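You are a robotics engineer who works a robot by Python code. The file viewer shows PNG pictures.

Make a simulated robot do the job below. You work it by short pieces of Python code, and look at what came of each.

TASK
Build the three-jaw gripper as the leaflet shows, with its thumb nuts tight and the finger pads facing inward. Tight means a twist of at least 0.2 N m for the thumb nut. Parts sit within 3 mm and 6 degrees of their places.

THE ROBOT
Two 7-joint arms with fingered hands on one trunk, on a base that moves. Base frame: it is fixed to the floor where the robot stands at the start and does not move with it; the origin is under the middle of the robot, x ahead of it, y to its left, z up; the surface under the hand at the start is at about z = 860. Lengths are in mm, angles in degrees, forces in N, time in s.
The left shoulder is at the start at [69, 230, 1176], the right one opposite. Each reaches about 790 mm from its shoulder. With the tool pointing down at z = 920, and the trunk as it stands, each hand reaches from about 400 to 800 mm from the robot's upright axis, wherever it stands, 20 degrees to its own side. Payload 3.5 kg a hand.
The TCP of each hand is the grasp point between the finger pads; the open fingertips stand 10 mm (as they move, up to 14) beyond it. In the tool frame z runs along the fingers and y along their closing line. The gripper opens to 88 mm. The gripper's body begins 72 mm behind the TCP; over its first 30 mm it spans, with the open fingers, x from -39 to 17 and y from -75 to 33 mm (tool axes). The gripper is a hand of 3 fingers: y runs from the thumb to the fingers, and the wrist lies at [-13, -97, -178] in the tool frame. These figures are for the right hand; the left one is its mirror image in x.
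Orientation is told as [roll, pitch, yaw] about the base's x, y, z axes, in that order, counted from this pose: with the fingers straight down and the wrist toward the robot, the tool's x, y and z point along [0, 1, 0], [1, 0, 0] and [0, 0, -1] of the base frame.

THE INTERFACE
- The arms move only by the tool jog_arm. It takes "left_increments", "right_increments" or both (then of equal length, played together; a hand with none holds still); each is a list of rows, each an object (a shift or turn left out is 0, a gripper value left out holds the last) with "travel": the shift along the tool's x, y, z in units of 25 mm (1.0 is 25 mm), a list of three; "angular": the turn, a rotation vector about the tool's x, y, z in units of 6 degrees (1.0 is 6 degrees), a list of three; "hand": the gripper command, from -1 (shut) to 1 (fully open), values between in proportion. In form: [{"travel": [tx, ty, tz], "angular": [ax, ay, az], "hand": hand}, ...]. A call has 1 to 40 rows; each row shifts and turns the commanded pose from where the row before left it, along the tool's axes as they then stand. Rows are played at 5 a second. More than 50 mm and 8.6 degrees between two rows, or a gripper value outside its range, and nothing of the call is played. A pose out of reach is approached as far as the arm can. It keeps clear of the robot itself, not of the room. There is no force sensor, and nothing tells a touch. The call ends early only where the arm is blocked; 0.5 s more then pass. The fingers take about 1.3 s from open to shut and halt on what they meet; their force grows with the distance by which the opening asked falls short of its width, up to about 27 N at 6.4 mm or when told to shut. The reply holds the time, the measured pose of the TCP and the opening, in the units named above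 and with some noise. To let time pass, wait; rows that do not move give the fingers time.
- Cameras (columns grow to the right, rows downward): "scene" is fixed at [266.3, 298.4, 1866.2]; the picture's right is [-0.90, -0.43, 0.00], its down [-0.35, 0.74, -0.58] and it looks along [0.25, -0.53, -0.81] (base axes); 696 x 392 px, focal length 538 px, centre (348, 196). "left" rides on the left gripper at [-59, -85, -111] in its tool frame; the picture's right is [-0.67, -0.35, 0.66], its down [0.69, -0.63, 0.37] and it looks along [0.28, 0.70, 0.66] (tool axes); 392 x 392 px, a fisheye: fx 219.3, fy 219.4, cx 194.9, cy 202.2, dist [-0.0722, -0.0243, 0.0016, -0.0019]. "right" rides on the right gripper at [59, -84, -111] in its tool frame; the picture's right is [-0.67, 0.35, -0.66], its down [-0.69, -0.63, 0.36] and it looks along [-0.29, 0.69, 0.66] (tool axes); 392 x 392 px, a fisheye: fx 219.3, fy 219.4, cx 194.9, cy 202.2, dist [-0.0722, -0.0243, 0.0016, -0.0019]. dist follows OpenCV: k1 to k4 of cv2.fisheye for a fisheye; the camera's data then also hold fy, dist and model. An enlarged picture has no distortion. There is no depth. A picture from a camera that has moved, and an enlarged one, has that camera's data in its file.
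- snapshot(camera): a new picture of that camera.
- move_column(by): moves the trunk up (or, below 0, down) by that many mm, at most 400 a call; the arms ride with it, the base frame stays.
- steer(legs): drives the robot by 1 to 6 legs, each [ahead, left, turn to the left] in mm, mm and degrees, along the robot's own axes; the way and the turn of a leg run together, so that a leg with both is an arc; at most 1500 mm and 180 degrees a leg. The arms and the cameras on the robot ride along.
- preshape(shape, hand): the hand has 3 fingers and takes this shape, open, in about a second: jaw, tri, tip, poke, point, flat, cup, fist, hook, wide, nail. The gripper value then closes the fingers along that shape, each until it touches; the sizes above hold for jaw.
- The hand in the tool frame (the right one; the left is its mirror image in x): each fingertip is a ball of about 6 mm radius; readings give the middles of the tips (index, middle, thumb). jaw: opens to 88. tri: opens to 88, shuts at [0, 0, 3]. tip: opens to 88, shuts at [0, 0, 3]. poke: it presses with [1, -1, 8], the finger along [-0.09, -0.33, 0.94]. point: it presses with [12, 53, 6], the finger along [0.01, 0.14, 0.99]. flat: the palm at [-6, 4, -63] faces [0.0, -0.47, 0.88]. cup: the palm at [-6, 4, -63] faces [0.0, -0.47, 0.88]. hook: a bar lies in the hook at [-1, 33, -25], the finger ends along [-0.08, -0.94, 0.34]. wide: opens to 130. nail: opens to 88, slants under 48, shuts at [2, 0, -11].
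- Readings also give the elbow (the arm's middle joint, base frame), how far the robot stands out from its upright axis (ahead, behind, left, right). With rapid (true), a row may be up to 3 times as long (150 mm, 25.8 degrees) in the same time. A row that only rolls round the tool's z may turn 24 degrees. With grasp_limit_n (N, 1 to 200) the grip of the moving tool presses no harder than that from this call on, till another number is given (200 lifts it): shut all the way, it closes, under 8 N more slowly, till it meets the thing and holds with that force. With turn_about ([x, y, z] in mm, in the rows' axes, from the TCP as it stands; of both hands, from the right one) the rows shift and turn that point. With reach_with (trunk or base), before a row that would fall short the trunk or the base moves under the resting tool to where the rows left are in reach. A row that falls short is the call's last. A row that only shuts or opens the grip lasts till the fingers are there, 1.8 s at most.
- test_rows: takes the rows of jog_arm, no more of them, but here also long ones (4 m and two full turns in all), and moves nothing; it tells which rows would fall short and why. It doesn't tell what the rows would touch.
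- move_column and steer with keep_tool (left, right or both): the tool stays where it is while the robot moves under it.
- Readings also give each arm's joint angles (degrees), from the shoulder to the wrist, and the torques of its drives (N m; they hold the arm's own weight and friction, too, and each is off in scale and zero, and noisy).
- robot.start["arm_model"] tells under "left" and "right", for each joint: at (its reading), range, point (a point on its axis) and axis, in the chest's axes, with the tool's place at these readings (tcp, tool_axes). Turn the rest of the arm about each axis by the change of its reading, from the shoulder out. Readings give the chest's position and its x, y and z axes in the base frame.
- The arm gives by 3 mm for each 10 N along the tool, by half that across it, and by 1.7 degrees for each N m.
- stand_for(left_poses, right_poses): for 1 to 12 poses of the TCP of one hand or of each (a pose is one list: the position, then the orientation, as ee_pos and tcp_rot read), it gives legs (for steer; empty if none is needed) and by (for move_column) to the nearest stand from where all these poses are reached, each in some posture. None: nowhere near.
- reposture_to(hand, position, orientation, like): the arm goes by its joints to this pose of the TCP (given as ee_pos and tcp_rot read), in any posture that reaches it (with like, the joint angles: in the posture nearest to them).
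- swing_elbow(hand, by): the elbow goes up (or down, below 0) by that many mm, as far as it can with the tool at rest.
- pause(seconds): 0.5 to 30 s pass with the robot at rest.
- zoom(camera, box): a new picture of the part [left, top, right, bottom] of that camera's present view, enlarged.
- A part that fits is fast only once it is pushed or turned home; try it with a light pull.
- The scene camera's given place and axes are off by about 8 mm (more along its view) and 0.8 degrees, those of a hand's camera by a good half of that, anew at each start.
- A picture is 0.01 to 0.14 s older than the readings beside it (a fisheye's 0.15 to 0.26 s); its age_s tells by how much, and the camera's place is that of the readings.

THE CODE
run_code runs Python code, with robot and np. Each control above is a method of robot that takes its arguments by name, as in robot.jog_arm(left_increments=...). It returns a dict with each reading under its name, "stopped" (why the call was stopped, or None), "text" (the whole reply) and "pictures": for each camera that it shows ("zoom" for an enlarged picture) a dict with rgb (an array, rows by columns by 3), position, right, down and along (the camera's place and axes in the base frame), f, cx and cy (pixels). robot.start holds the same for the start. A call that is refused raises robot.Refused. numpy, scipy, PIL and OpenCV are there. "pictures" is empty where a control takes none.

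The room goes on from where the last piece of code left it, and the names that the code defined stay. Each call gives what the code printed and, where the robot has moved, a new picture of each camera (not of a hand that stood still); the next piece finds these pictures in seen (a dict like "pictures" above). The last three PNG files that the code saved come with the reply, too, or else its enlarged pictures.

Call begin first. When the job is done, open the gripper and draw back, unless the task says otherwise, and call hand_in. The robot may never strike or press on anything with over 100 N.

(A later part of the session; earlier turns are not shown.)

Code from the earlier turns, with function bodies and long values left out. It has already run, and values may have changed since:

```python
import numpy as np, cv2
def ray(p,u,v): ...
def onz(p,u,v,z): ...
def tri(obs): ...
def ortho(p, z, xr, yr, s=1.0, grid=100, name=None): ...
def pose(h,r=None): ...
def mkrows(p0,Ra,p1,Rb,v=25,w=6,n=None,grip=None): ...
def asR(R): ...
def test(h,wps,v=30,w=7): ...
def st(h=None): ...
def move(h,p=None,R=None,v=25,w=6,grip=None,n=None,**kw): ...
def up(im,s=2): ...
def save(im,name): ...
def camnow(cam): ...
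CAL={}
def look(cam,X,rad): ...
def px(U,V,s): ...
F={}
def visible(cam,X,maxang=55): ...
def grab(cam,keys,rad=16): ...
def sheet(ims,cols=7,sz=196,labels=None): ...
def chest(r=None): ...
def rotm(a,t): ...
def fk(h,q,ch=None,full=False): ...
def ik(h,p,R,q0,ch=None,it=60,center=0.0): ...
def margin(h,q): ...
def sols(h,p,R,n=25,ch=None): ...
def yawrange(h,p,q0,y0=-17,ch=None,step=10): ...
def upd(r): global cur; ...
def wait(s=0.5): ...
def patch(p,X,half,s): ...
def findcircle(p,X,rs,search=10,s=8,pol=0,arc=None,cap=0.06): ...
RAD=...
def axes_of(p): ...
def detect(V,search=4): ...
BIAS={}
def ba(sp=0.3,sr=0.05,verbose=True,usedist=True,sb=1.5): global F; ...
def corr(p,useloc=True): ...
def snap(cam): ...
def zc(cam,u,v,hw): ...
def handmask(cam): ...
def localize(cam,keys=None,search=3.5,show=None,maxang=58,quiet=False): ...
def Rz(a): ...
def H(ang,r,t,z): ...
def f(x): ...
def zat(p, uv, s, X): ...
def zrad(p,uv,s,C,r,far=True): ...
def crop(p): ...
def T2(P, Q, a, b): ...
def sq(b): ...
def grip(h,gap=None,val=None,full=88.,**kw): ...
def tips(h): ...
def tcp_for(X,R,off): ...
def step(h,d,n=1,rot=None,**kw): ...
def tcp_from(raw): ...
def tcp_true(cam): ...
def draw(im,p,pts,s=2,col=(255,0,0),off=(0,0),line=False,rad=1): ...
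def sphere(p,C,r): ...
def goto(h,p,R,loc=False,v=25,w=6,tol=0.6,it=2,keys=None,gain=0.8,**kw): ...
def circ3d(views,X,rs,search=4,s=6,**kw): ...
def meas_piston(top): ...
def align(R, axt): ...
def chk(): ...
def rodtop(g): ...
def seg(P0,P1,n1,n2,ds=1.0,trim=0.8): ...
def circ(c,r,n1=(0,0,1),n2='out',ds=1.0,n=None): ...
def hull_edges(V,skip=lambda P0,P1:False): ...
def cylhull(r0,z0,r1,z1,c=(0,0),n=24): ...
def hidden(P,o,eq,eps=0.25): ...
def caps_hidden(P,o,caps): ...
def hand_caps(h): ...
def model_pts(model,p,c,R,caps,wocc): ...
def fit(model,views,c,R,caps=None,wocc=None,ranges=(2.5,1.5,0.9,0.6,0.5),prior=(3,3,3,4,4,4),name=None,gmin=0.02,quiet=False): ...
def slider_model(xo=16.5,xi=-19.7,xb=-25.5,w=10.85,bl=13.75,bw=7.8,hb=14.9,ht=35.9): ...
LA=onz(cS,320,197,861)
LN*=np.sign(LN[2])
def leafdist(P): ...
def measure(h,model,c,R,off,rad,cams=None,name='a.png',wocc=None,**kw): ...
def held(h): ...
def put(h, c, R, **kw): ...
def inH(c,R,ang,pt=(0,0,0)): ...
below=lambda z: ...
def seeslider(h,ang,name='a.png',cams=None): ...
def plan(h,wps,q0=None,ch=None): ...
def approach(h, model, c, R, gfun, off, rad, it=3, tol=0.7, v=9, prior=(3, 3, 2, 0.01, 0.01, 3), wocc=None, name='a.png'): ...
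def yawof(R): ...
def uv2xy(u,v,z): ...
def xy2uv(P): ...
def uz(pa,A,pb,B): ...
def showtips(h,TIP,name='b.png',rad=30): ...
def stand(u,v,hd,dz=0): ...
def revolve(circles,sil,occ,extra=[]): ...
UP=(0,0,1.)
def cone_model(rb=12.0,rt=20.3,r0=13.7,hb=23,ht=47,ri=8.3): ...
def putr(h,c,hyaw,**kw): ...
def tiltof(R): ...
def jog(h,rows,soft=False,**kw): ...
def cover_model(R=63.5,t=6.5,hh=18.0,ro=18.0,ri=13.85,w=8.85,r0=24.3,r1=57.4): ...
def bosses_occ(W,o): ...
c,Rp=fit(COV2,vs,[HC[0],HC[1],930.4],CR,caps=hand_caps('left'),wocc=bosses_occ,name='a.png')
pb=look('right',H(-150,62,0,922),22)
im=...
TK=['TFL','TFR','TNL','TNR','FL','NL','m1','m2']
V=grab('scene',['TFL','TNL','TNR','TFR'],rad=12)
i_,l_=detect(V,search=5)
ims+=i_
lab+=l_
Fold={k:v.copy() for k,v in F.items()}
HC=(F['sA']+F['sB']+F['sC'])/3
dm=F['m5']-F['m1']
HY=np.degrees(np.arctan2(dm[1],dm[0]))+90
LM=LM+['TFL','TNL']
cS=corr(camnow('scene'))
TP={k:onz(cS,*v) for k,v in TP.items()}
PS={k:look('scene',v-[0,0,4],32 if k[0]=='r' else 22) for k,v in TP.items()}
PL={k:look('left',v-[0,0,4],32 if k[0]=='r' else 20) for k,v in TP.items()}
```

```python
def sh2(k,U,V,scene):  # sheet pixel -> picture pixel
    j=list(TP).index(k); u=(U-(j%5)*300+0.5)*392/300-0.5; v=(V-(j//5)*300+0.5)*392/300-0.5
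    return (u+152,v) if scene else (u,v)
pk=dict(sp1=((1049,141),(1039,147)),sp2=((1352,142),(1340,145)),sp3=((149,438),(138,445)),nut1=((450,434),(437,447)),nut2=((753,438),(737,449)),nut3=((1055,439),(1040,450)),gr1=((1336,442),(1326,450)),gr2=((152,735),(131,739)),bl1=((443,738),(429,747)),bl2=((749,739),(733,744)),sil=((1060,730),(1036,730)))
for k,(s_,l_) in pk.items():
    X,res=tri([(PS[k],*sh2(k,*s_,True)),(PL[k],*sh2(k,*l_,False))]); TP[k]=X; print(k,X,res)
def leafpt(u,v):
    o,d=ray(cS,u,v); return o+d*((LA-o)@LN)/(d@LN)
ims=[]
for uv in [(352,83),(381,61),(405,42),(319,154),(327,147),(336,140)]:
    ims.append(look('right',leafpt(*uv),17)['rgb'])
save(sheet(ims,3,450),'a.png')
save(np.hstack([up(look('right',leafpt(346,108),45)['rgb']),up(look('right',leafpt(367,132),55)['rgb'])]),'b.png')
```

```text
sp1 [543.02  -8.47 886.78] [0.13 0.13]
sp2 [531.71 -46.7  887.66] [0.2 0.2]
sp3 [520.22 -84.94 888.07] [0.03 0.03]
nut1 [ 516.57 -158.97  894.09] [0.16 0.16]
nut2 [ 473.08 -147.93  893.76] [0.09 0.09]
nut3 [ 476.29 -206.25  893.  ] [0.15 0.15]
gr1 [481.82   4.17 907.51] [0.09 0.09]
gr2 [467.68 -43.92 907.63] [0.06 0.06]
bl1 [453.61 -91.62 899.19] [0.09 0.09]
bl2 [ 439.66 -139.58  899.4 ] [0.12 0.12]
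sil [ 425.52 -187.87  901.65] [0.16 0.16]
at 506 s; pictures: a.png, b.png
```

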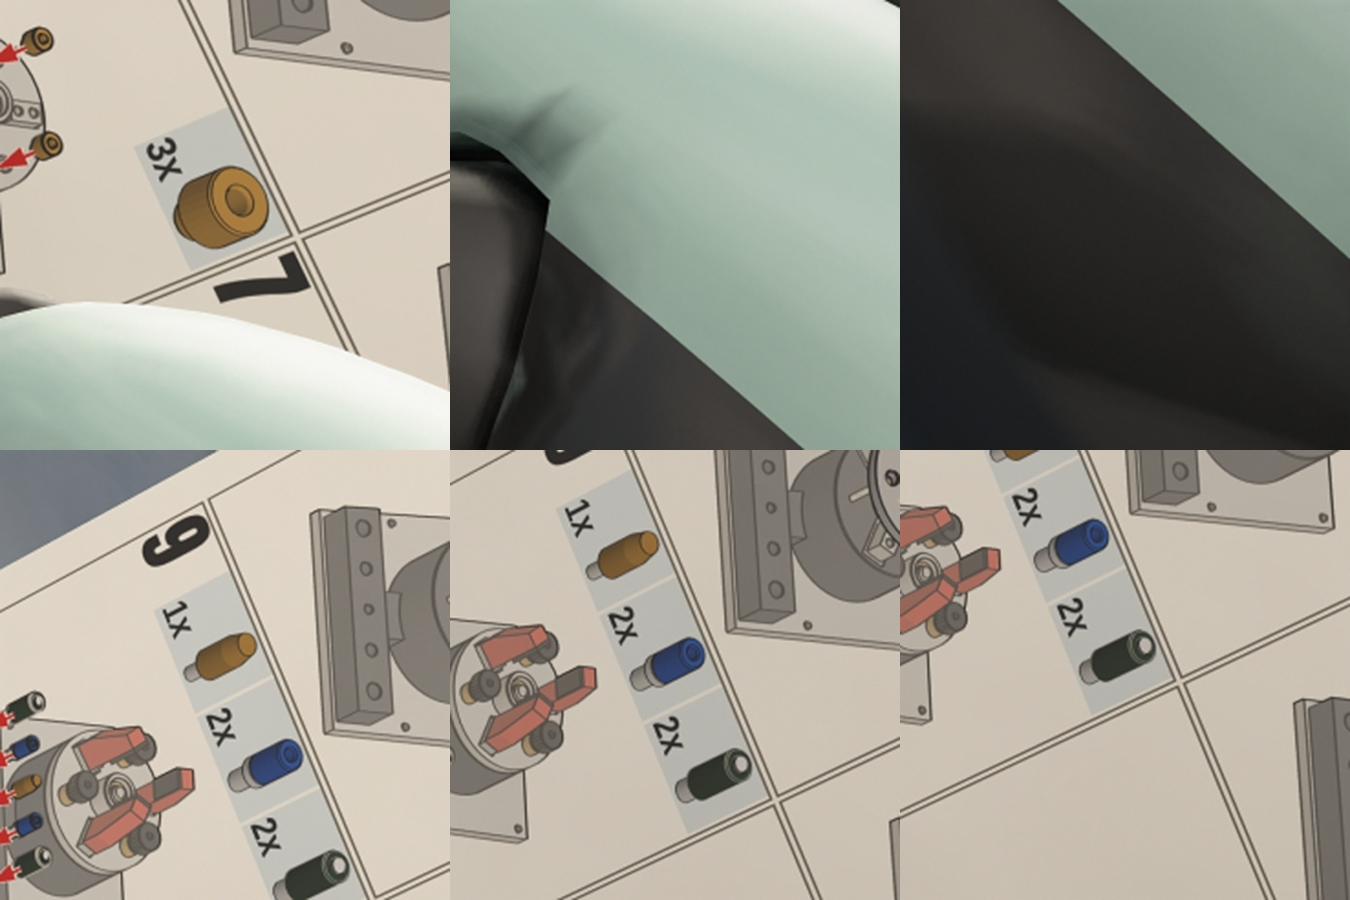

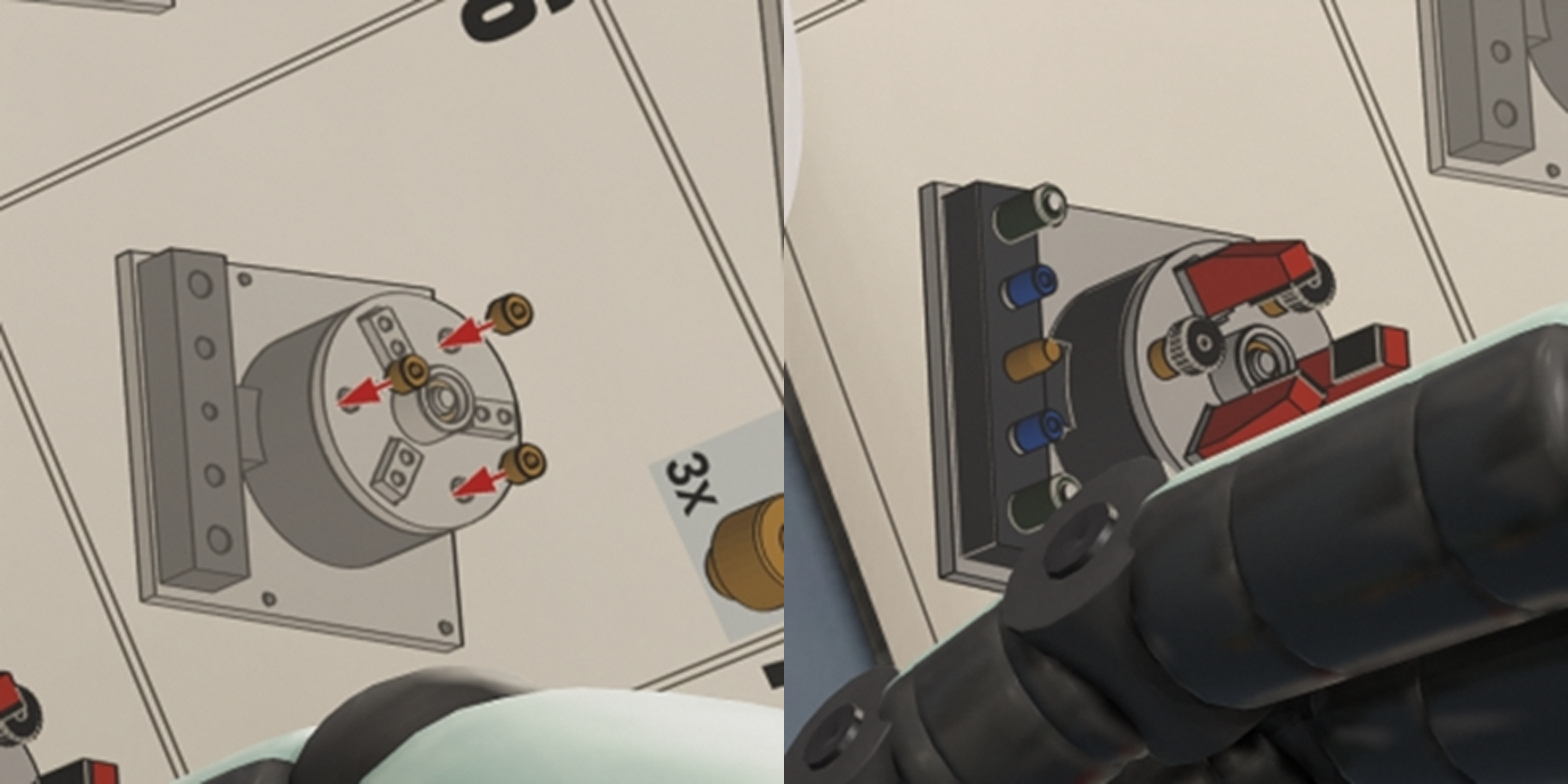

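```python
for P_,R_ in [([440,-560,950],[0,-45,60]),([430,-540,955],[0,-45,40]),([450,-560,955],[0,-40,75])]:
    q=plan('right',[(P_,R_)]); pp,RR,pts,_=fk('right',q,full=True); print(pts[4:].round(0), 'cam',pp+RR@[59,-84,-111], 'thumb base',pp+RR@[0,-75,-100])
print(test('right',[([440,-560,980],[0,-20,40]),([440,-560,950],[0,-45,60])]))
```

```text
[ 440 -560  950] [  0. -45.  60.] [  46.   36.   18.   75.  144. -114.  -25.] err 0.0 margin 20 elbow [ 128. -595.  898.]
[[ 204. -651.  917.]
 [ 354. -735. 1007.]
 [ 381. -687. 1000.]] cam [ 319.96 -649.91  969.09] thumb base [ 378.13 -667.17  967.68]
[ 430 -540  955] [  0. -45.  40.] [ 29.  44.  12. 102. 123. -72. -27.] err 0.0 margin 41 elbow [  41. -615.  880.]
[[ 125. -649.  911.]
 [ 289. -675. 1012.]
 [ 331. -640. 1005.]] cam [ 286.45 -583.43  974.09] thumb base [ 335.21 -619.54  972.68]
[ 450 -560  955] [ -0. -40.  75.] [  59.   44.    1.   56.  162. -129.  -28.] err 0.0 margin 2 elbow [ 166. -615.  963.]
[[ 245. -669.  969.]
 [ 413. -745. 1029.]
 [ 427. -694. 1017.]] cam [ 357.89 -675.8   986.04] thumb base [ 418.49 -677.58  983.4 ]
every row is in reach
right fingertips at the last pose, as now bent (base frame): [[441.0, -542.0, 962.0], [454.0, -550.0, 962.0], [434.0, -571.0, 933.0]]
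at 506 s; pictures: scene
```

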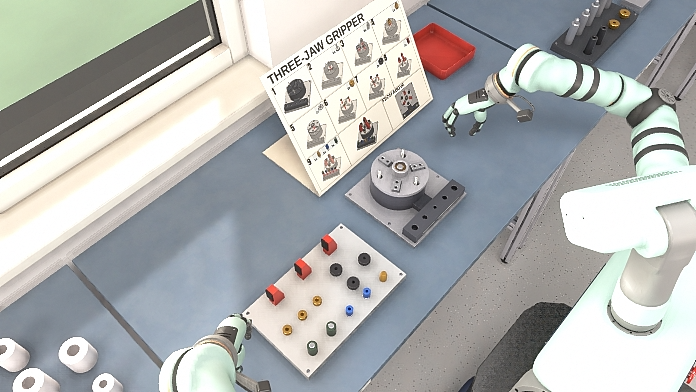

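```python
def spacer_model(ro=8.5,hh=10.0,ri=3.75,ch=0.7,rs=5.0,hs=6.0,spig=False):
    cs=[(ri,0,UP,UP),(ro-ch,0,UP,UP),(ro,-hh+ch,'out','out')]; sil=[(ro,-ch,ro,-hh+ch)]; occ=[(ro,-hh+ch,ro,-ch)]
    if spig: cs.append((rs,-hh-hs+0.5,'out','out')); sil.append((rs,-hh,rs,-hh-hs+0.5))
    return revolve(cs,sil,occ)
SP=spacer_model()
for k in ['sp3','sp2','sp1']:
    c,Rp=fit(SP,[PL[k],PS[k]],[*TP[k][:2],887.7],np.eye(3),prior=(2,2,2,.01,.01,.01),ranges=(1.2,.8,.5,.4),name='a.png'); TP[k]=c
save(np.hstack([up(PL['red1']['rgb']),up(crop(PS['red1']))]),'b.png')
save(np.hstack([up(PL['red3']['rgb']),up(crop(PS['red3']))]),'c.png')
```

```text
fit [520.13 -84.45 887.36] rpy [0. 0. 0.] inl [(62, 143), (86, 142)] sd [0.09 0.16 0.27 0.01 0.01 0.01]
fit [531.41 -46.02 887.35] rpy [0. 0. 0.] inl [(63, 142), (85, 142)] sd [0.11 0.17 0.32 0.01 0.01 0.01]
fit [542.47  -7.67 887.32] rpy [0. 0. 0.] inl [(61, 142), (83, 141)] sd [0.14 0.19 0.43 0.01 0.01 0.01]
at 506 s; pictures: a.png, b.png, c.png
```

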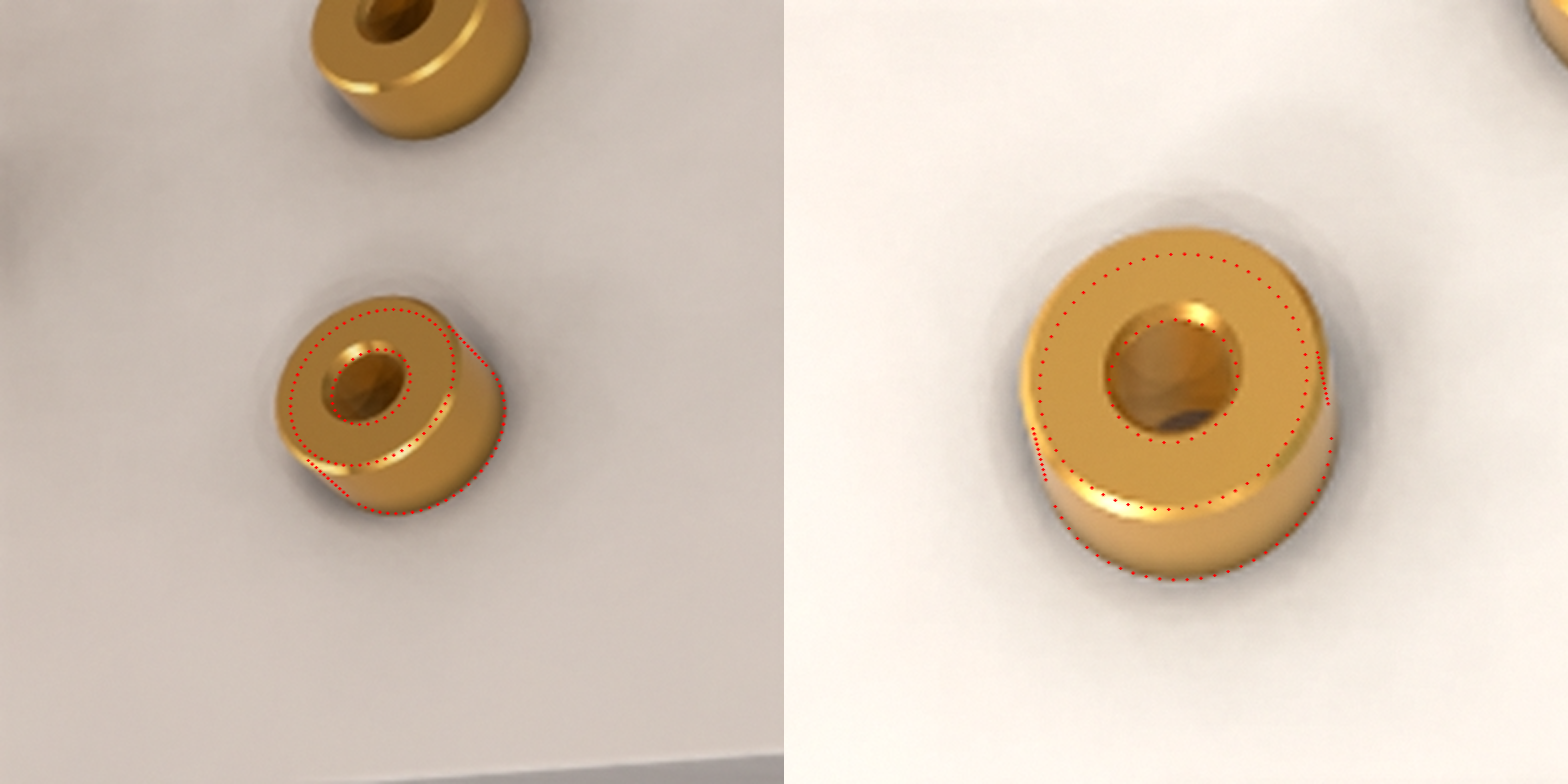

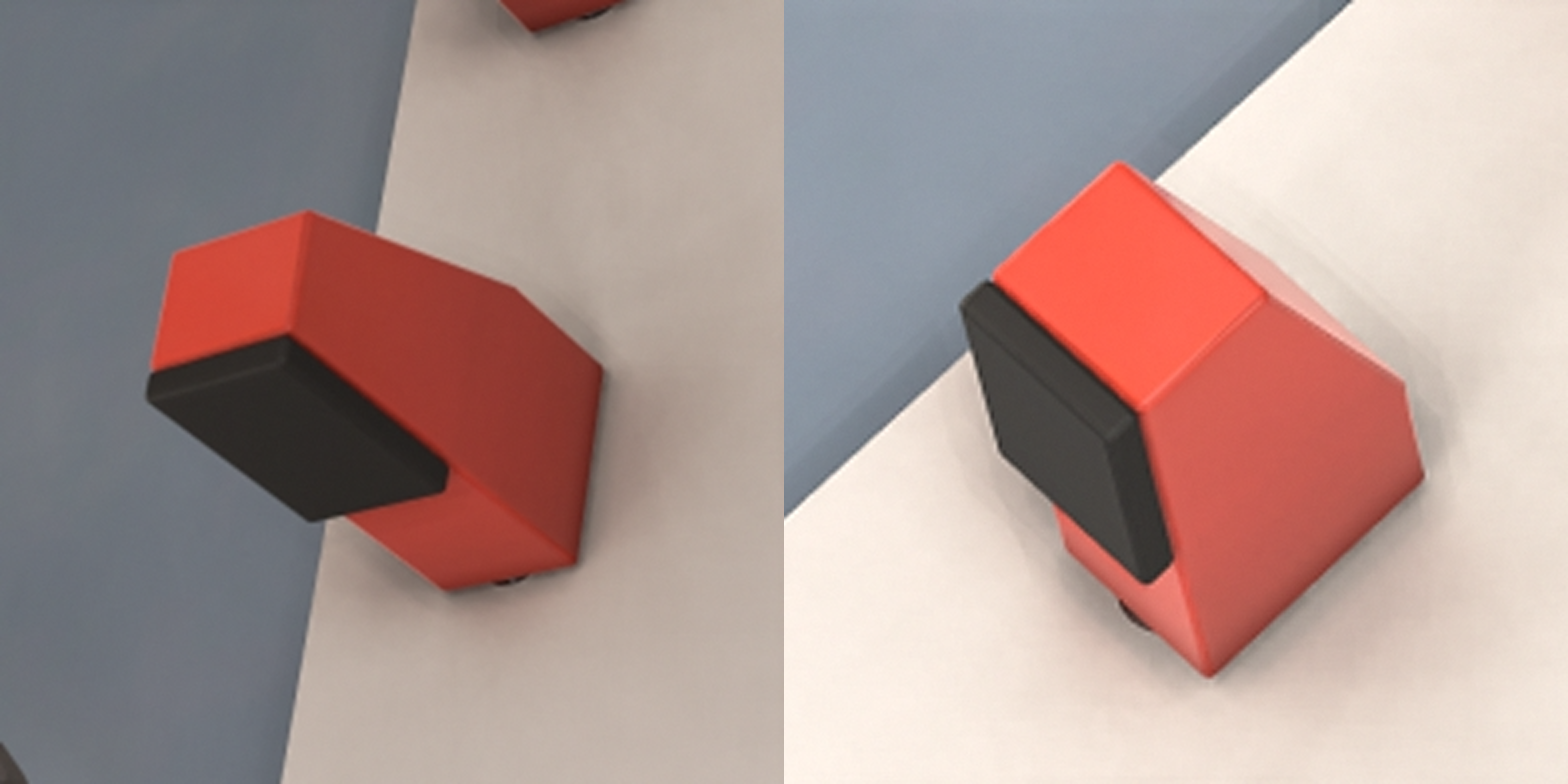

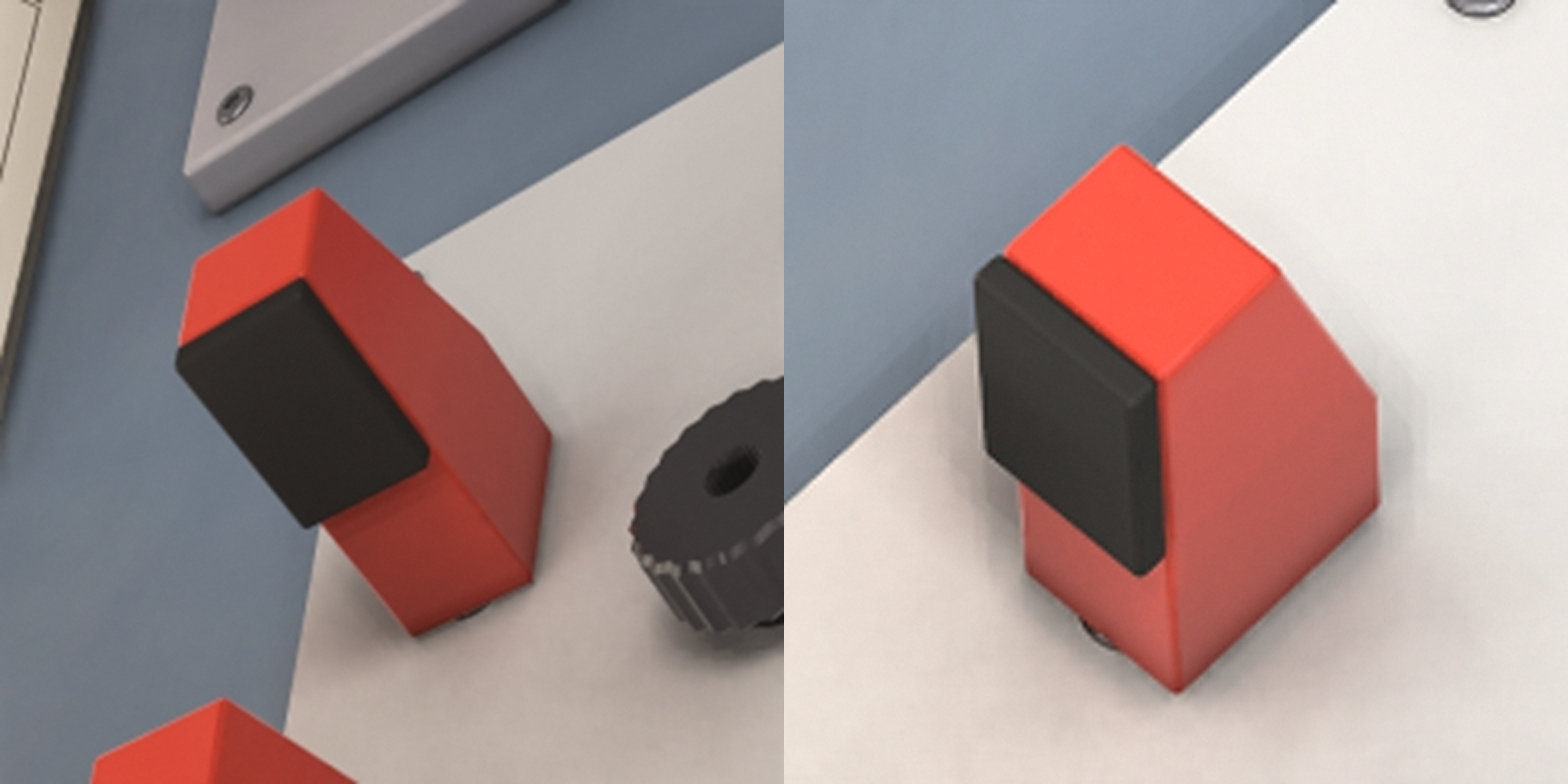

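```python
SP=spacer_model(ro=9.0,ri=4.1)
for k in ['sp3','sp2','sp1']:
    c,Rp=fit(SP,[PL[k],PS[k]],[*TP[k][:2],887.7],np.eye(3),prior=(2,2,1,.01,.01,.01),ranges=(1.5,1,.6,.4),name='a.png'); TP[k]=c
for key,pts in [('red1',dict(t_ob=((174,253),(1120,160)),t_oa=((308,210),(1268,294)),t_ia=((296,331),(1144,412)),t_ib=((153,369),(993,275)),k_a=((515,287),(1405,384)),b_oa=((603,368),(1425,477)),b_ia=((577,564),(1210,680)),b_ib=((444,591),(1066,549)),p_b=((311,521),(1000,451)))),
                ('red3',dict(t_ob=((195,262),(1124,144)),t_oa=((317,187),(1281,270)),t_ia=((305,276),(1164,381)),t_ib=((181,346),(1003,253)),k_a=((479,327),(1377,398)),b_oa=((552,434),(1380,503)),b_ia=((532,580),(1178,694)),b_ib=((414,637),(1026,573)),p_b=((307,528),(987,452))))]:
    X={k:T2(PL[key],PS[key],*v) for k,v in pts.items()}; o=(X['b_ia'][0]+X['b_ib'][0])/2; print(key,o)
    for k in X: print('  ',k,Rz(106.3)@(X[k][0]-o),X[k][1])
    TP[key]=o
```

```text
fit [520.21 -84.94 888.03] rpy [ 0.  0. -0.] inl [(107, 152), (119, 150)] sd [0.07 0.13 0.17 0.01 0.01 0.01]
fit [531.43 -46.54 887.99] rpy [ 0.  0. -0.] inl [(110, 151), (122, 150)] sd [0.08 0.13 0.21 0.01 0.01 0.01]
fit [542.66  -8.1  888.02] rpy [ 0.  0. -0.] inl [(113, 151), (123, 150)] sd [0.1  0.14 0.27 0.01 0.01 0.01]
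red1 [596.75 -43.95 878.35]
   t_ob [13.77  8.9  51.19] [0.14 0.14]
   t_oa [13.73 -8.43 51.3 ] [0.14 0.14]
   t_ia [ 0.55 -8.37 50.09] [0.13 0.13]
   t_ib [ 0.19  8.91 50.99] [0.01 0.01]
   k_a [24.69 -8.34 17.41] [0.01 0.01]
   b_oa [24.59 -8.39 -0.23] [0.09 0.09]
   b_ia [ 0.08 -8.63 -0.08] [0.02 0.02]
   b_ib [-0.08  8.63  0.08] [0.04 0.04]
   p_b [-3.31  8.89 23.8 ] [0.07 0.07]
red3 [ 554.48 -187.77  878.66]
   t_ob [13.83  9.04 50.96] [0.2 0.2]
   t_oa [13.78 -8.38 51.11] [0.2 0.2]
   t_ia [ 0.29 -8.44 50.57] [0.11 0.11]
   t_ib [-0.    8.83 50.99] [0.06 0.06]
   k_a [24.   -8.95 18.65] [0.05 0.05]
   b_oa [24.69 -8.36 -0.17] [0.04 0.04]
   b_ia [ 0.13 -8.57  0.02] [0.03 0.03]
   b_ib [-0.13  8.57 -0.02] [0. 0.]
   p_b [-3.36  8.71 23.82] [0.05 0.05]
at 506 s; pictures: a.png
```

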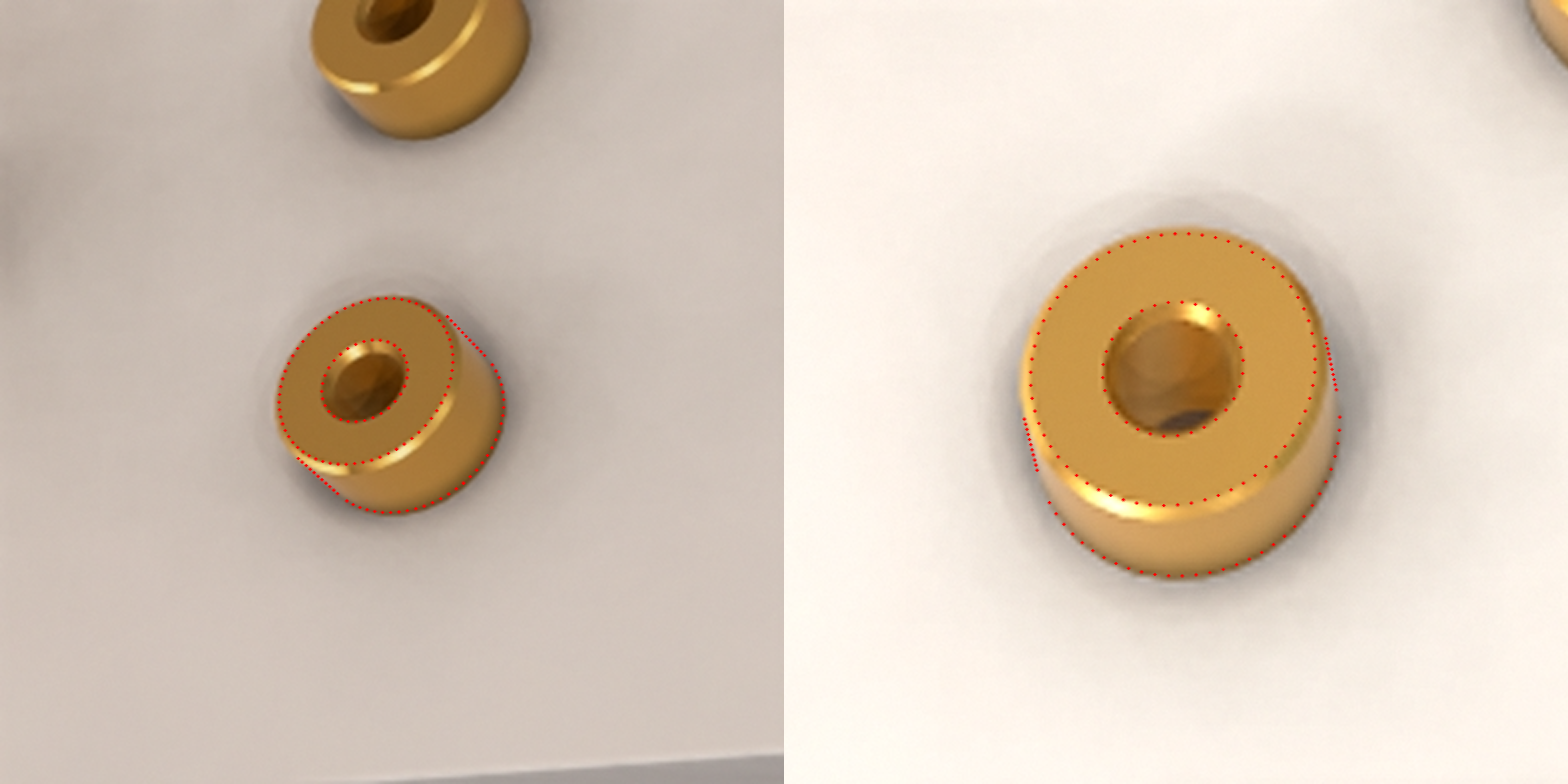

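```python
grip('left',30)
def rel_to_part(h,model,c,rad,off=(0,0,-4),name='a.png',zs=0.8):
    return fit(model,[look(h,np.array(c)+off,rad)],c,np.eye(3),caps=hand_caps(h),prior=(2,2,zs,.01,.01,.01),ranges=(2,1.2,.8,.5),name=name)[0]
yw=-70; top=TP['sp3']
goto('left',top+[0,0,70],yw,it=1); goto('left',top+[0,0,22],yw,it=1,loc=True,v=15)
goto('left',tcp_for(top-[0,0,3.3],yw,[0,0.6,3]),yw,it=3,loc=True,v=6,tol=0.6)
c=rel_to_part('left',SP,top,22); p,R=tcp_true('left'); print(R.T@(c-p))
```

```text
left gap 29.7 [[-7.5, 20.9, 3.2], [6.8, 20.1, 3.2], [-0.5, -17.6, 1.6]]
left at [519.53 -85.76 958.64] [ -0.2    0.11 -69.64] err [-0.67 -0.81  0.61] q [80.9, 85.5, -59.5, 115.8, 117.6, -62.3, 13.7]
left at [519.72 -84.91 909.83] [ -0.44   0.16 -70.28] err [-0.48  0.04 -0.2 ] q [74.9, 83.5, -60.9, 115.8, 110.5, -56.4, 11.1]
localize: too few 1
left at [521.92 -85.51 889.35] [  0.35   0.08 -69.96] err [ 1.92 -1.13  1.62] q [72.5, 82.2, -61.8, 115.7, 105.7, -53.8, 11.4]
fit [521.07 -84.97 889.03] rpy [0. 0. 0.] inl [(128, 150)] sd [0.38 0.26 0.49 0.01 0.01 0.01]
[-0.61 -0.8   0.31]
at 515 s; pictures: scene, left, a.png
```

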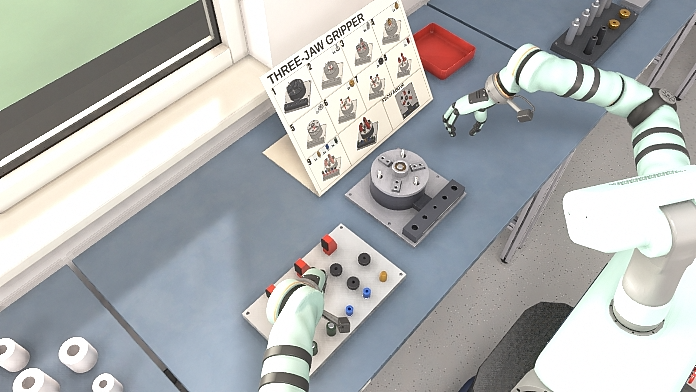

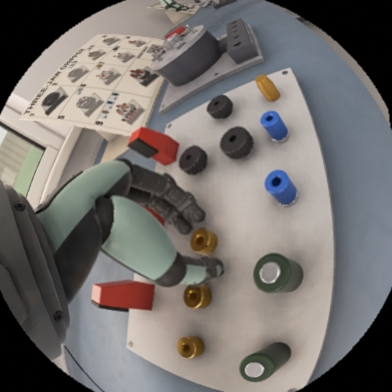

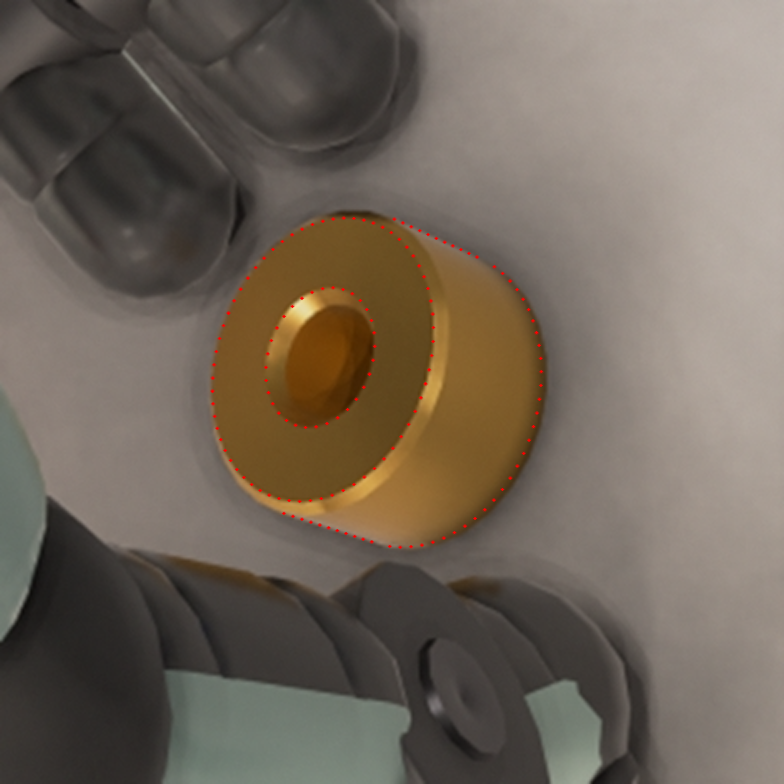

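```python
ims=[];lab=[]
for k,rs in [('gr1',np.arange(3.8,5.2,.1)),('gr2',np.arange(3.8,5.2,.1)),('bl1',np.arange(2.6,3.4,.1)),('bl2',np.arange(2.6,3.4,.1)),('sil',np.arange(4,5.6,.1)),('nut1',np.arange(2.4,3.6,.1)),('nut2',np.arange(2.4,3.6,.1)),('nut3',np.arange(2.4,3.6,.1))]:
    X,res,ds=circ3d([PS[k],PL[k]],TP[k],rs,search=1.2,s=10); print(k,X,res,[(round(d['r'],1),round(d['score'],2)) for d in ds]); ims+=[d['vis'] for d in ds]; lab+=[k,k]
    F[k]=X; RAD[k]=np.array([np.mean([d['r'] for d in ds])])
save(sheet(ims,8,190,lab),'a.png')
TL=['TFL','TFR','TNL','TNR','gr1','gr2','bl1','bl2','nut1','nut2','nut3']
localize('left',keys=TL,show='b.png'); p,R=tcp_true('left'); print(p,R.T@(top-p))
```

```text
gr1 [481.8    4.32 907.56] [0.01 0.01] [(5.0, 0.95), (5.0, 0.97)]
gr2 [467.74 -43.66 907.72] [0.02 0.02] [(5.0, 0.95), (5.1, 0.96)]
bl1 [453.7  -91.68 899.06] [0.03 0.03] [(2.9, 0.96), (2.9, 0.97)]
bl2 [ 439.62 -139.67  899.18] [0.04 0.04] [(2.9, 0.91), (2.8, 0.95)]
sil [ 425.42 -187.9   901.52] [0.01 0.01] [(5.4, 0.67), (5.5, 0.64)]
nut1 [ 516.21 -158.02  894.09] [0. 0.] [(2.4, 0.37), (2.4, 0.59)]
nut2 [ 472.96 -147.73  894.01] [0.03 0.03] [(3.3, 0.93), (3.2, 0.89)]
nut3 [ 476.01 -205.76  893.43] [0.17 0.17] [(2.9, 0.38), (2.4, 0.6)]
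loc left ['TNR', 'gr1', 'gr2', 'bl1', 'bl2', 'nut2'] rot [ 0.06 -0.02 -0.01] shift [-2.95  0.49  0.14] res 0.09
[521.01 -85.69 888.2 ] [-0.5  -0.97  0.17]
at 515 s; pictures: a.png, b.png
```

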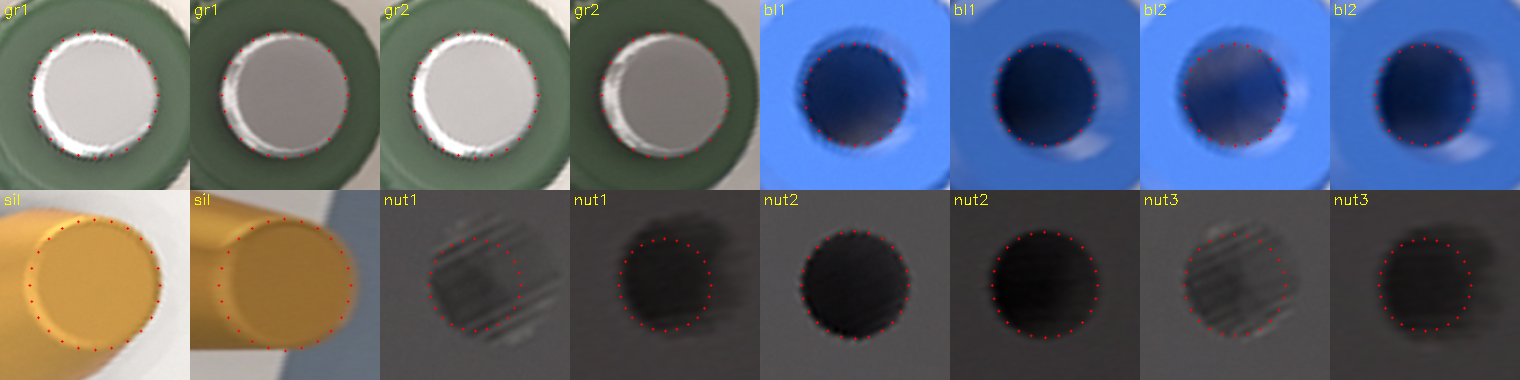

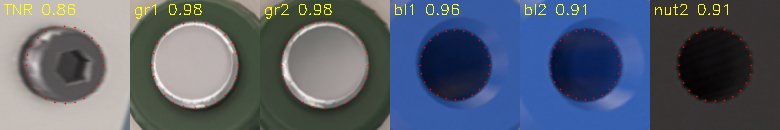

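```python
import inspect
st('left'); st('right')
```

```text
left [521.9, -85.1, 888.6] [0.4, 0.1, -69.9] gap 32.9 q [72.5, 82.2, -61.8, 115.7, 105.7, -53.8, 11.4] elb [363.1, 263.3, 1101.3] chest [14.9, -149.9, 1085.6]
right [400.9, -540.4, 978.8] [-0.4, 0.0, 19.6] gap 26.9 q [56.6, 77.1, -22.6, 112.5, 111.0, -86.8, 34.4] elb [61.2, -690.0, 1065.2] chest [14.9, -149.9, 1085.6]
at 515 s; pictures: none, as the robot has not moved
```

```python
r=robot.snapshot(camera='scene'); save(up(r['pictures']['scene']['rgb'],2),'a.png')
r=robot.snapshot(camera='left'); save(up(r['pictures']['left']['rgb'],2),'b.png')
import os; print([f for f in os.listdir('.') if f.endswith('png')])
```

```text
['a.png', 'c.png', 'b.png']
at 515 s; pictures: a.png, b.png
```

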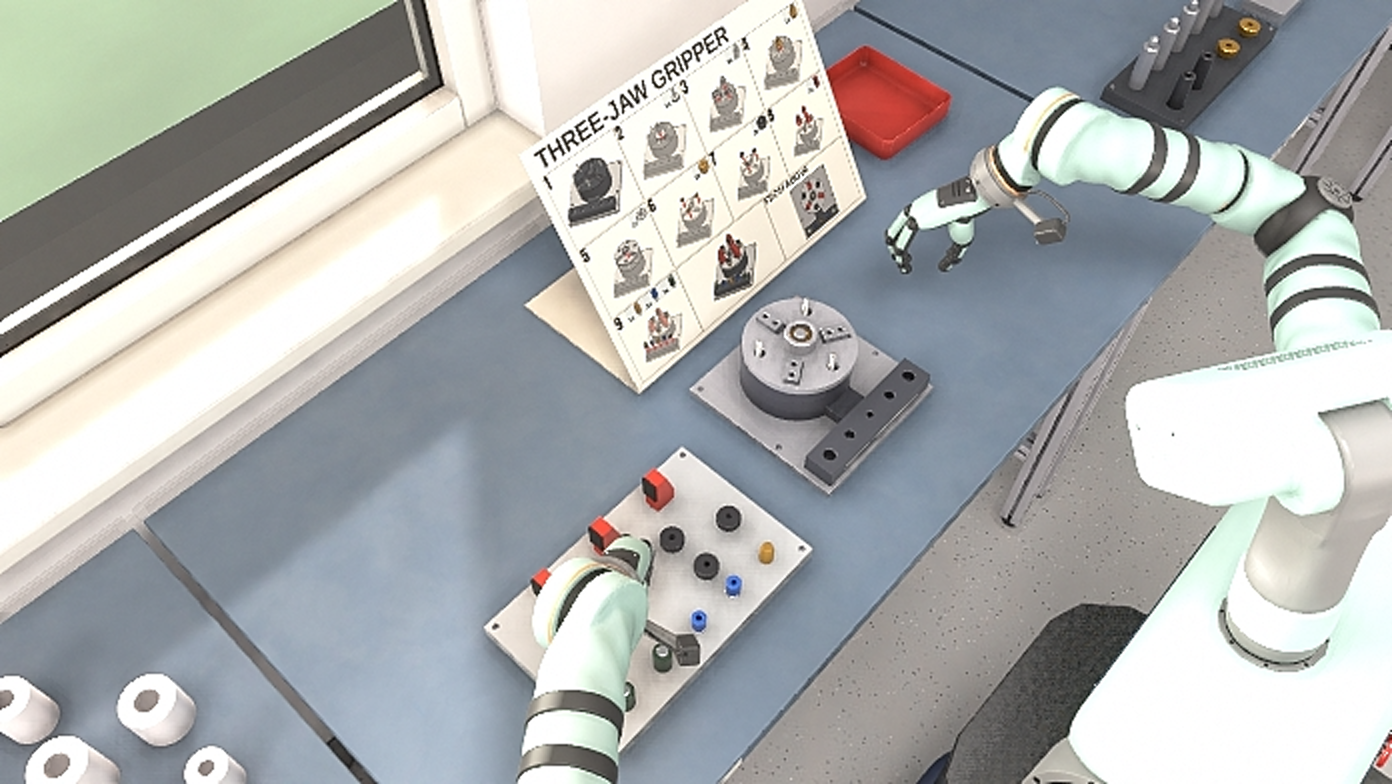

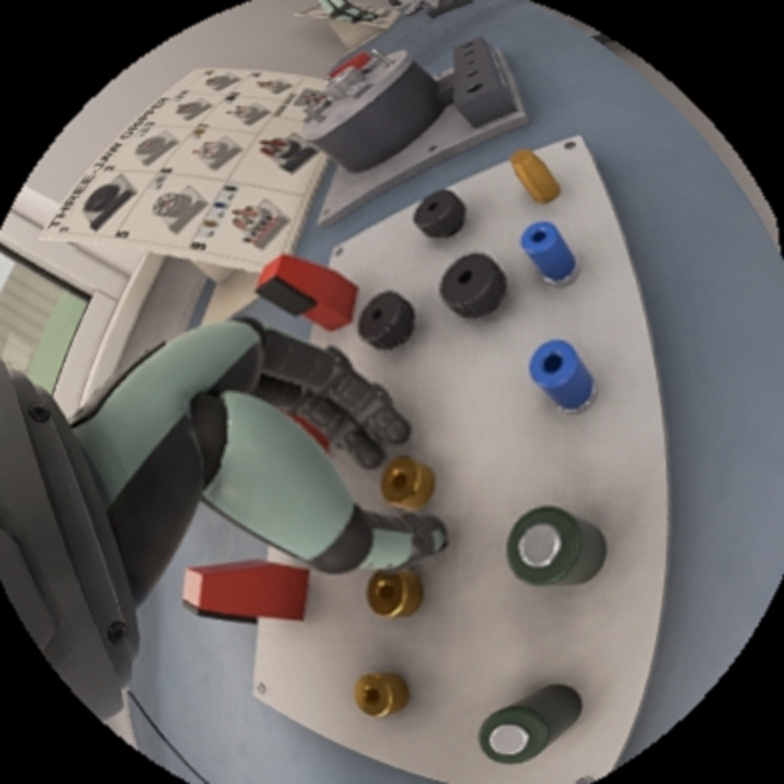

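```python
h='left'
c=rel_to_part(h,SP,TP['sp3'],20)
p,Rt=tcp_true(h); print('in tool',Rt.T@(c-p))
e=Rt.T@(c-p)-np.array([0,0.3,0.0]); e[2]=0
step(h,Rt@e); wait()
c=rel_to_part(h,SP,c,20)
p,Rt=tcp_true(h); print('in tool',Rt.T@(c-p))
grip(h,val=-1,grasp_limit_n=8); wait()
c2,R2=measure(h,SP,c,np.eye(3),(0,0,-4),20,cams=['left'],name='b.png',prior=(2,2,1,2,2,.01))
```

```text
fit [519.79 -84.87 888.32] rpy [0. 0. 0.] inl [(134, 150)] sd [0.37 0.26 0.47 0.01 0.01 0.01]
in tool [-0.86 -1.18 -0.12]
fit [520.52 -85.07 888.74] rpy [0. 0. 0.] inl [(131, 150)] sd [0.38 0.27 0.48 0.01 0.01 0.01]
in tool [0.66 0.62 0.07]
left gap 19.8 [[-7.9, 12.2, 2.6], [8.0, 14.1, 3.4], [-0.5, -20.8, 2.7]]
fit [521.32 -83.65 889.05] rpy [-1.51 -0.69  0.01] inl [(98, 105)] sd [0.5  0.39 0.67 1.08 0.81 0.01]
  in hand [0.84 0.79 0.81] part z in tool [  0.33  -1.81 -57.27]
at 518 s; pictures: scene, left, a.png, b.png
```

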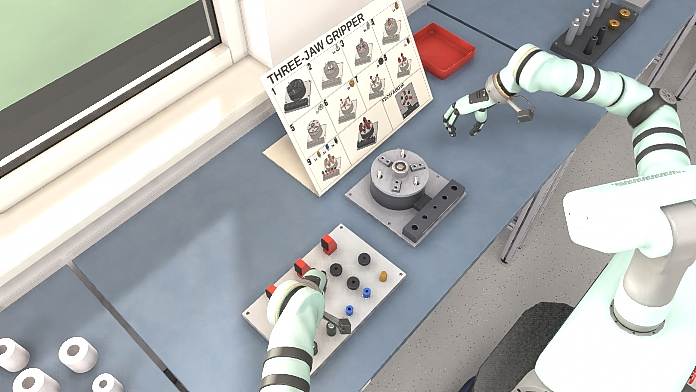

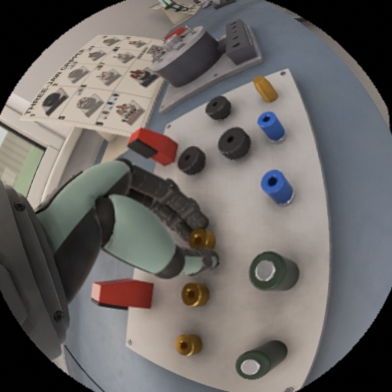

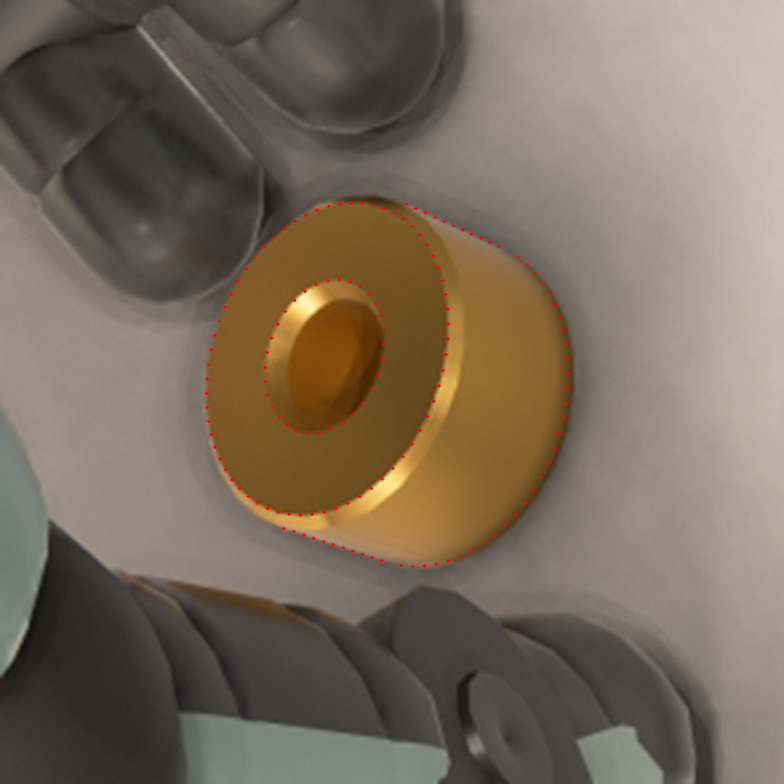

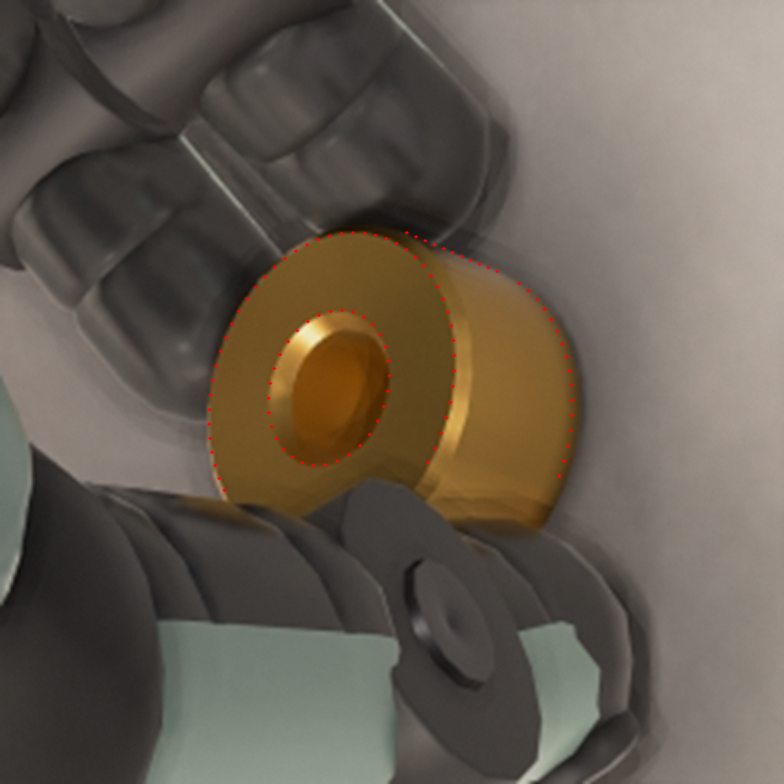

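```python
wait(); tips(h)
step(h,(0,0,12),n=3); wait(); tips(h)
SPS=spacer_model(ro=9,ri=4.1,spig=True)
c,R=held(h)
c2,R2=measure(h,SPS,c,R,(0,0,-6),20,cams=['left'],name='b.png',prior=(2,2,1,3,3,.01))
```

```text
left gap 10.5 [[-8.0, 13.5, 3.1], [7.9, 12.7, 2.6], [0.4, -10.4, 3.0]]
left gap 9.9 [[-7.1, 12.8, 2.9], [7.8, 12.3, 4.2], [-0.3, -10.4, 3.0]]
fit [521.07 -84.88 897.02] rpy [-0.8   2.2   0.04] inl [(63, 81)] sd [0.57 0.47 0.76 1.37 0.81 0.01]
  in hand [0.91 1.87 0.29] part z in tool [  2.75  -0.02 -57.23]
at 520 s; pictures: scene, left, b.png
```

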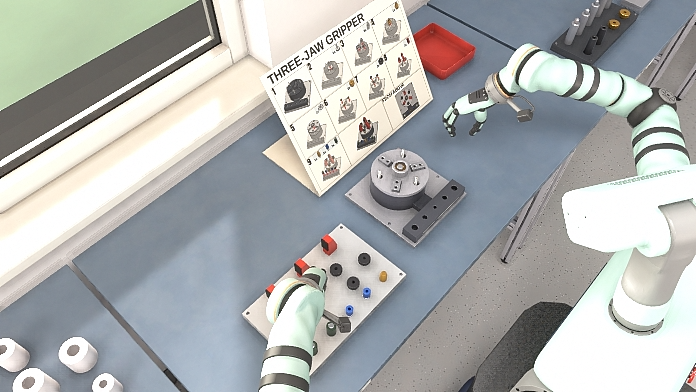

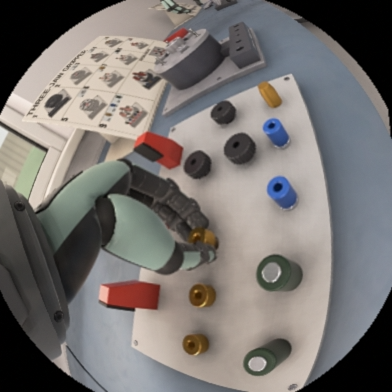

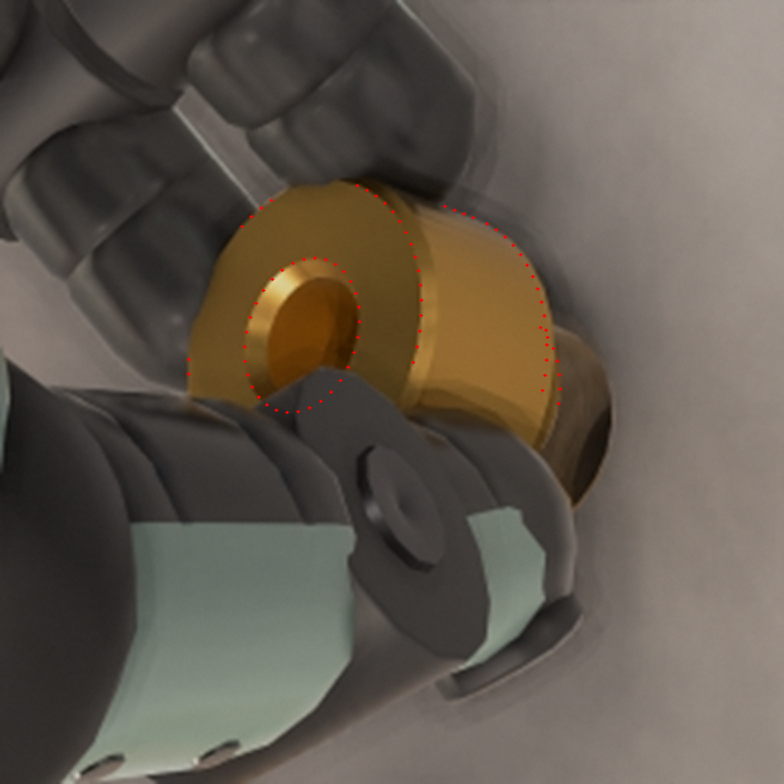

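```python
step(h,(0,0,90),n=6); wait(); tips(h)
plan(h,[((F['sB'][0],F['sB'][1],985),-10),((F['sB'][0],F['sB'][1],985),-30),((F['sA'][0],F['sA'][1],985),-46),((F['sC'][0],F['sC'][1],985),-95)])
print(F['sA'],F['sB'],F['sC'],list(LM))
c,R=held(h)
c2,R2=measure(h,SPS,c,R,(0,0,-6),20,cams=['left'],name='b.png',prior=(2,2,1,3,3,.01))
```

```text
left gap 9.9 [[-7.1, 12.8, 2.9], [7.1, 13.4, 3.8], [-0.3, -10.4, 3.0]]
[ 503. -460.  985.] [  0.   0. -10.] [ 115.    4.  -71.   49.   92. -103.  109.] err 0.0 margin 27 elbow [ 363. -148. 1138.]
[ 503. -460.  985.] [  0.   0. -30.] [110.  10. -66.  58.  86. -94.  88.] err 0.0 margin 33 elbow [ 389. -118. 1123.]
[ 525. -383.  985.] [  0.   0. -46.] [100.  27. -60.  79.  88. -90.  70.] err 0.0 margin 50 elbow [ 434.  -26. 1100.]
[ 447. -402.  985.] [  0.   0. -95.] [ 96.  23. -52.  78. 109. -85.  18.] err 0.0 margin 46 elbow [ 431.  -35. 1076.]
[ 524.93 -383.32  951.5 ] [ 502.54 -459.93  951.56] [ 447.36 -402.22  951.73] ['FL', 'FR', 'NL', 'NR', 'm1', 'm2', 'm3', 'm4', 'm5', 'sA', 'sB', 'sC', 'TFR', 'TNR', 'TFL', 'TNL']
fit [521.37 -87.06 986.98] rpy [-0.71  1.95 -0.03] inl [(69, 86)] sd [0.54 0.45 0.73 1.37 0.73 0.01]
  in hand [0.69 1.64 0.04] part z in tool [  2.5    0.05 -57.25]
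at 522 s; pictures: scene, left, b.png
```

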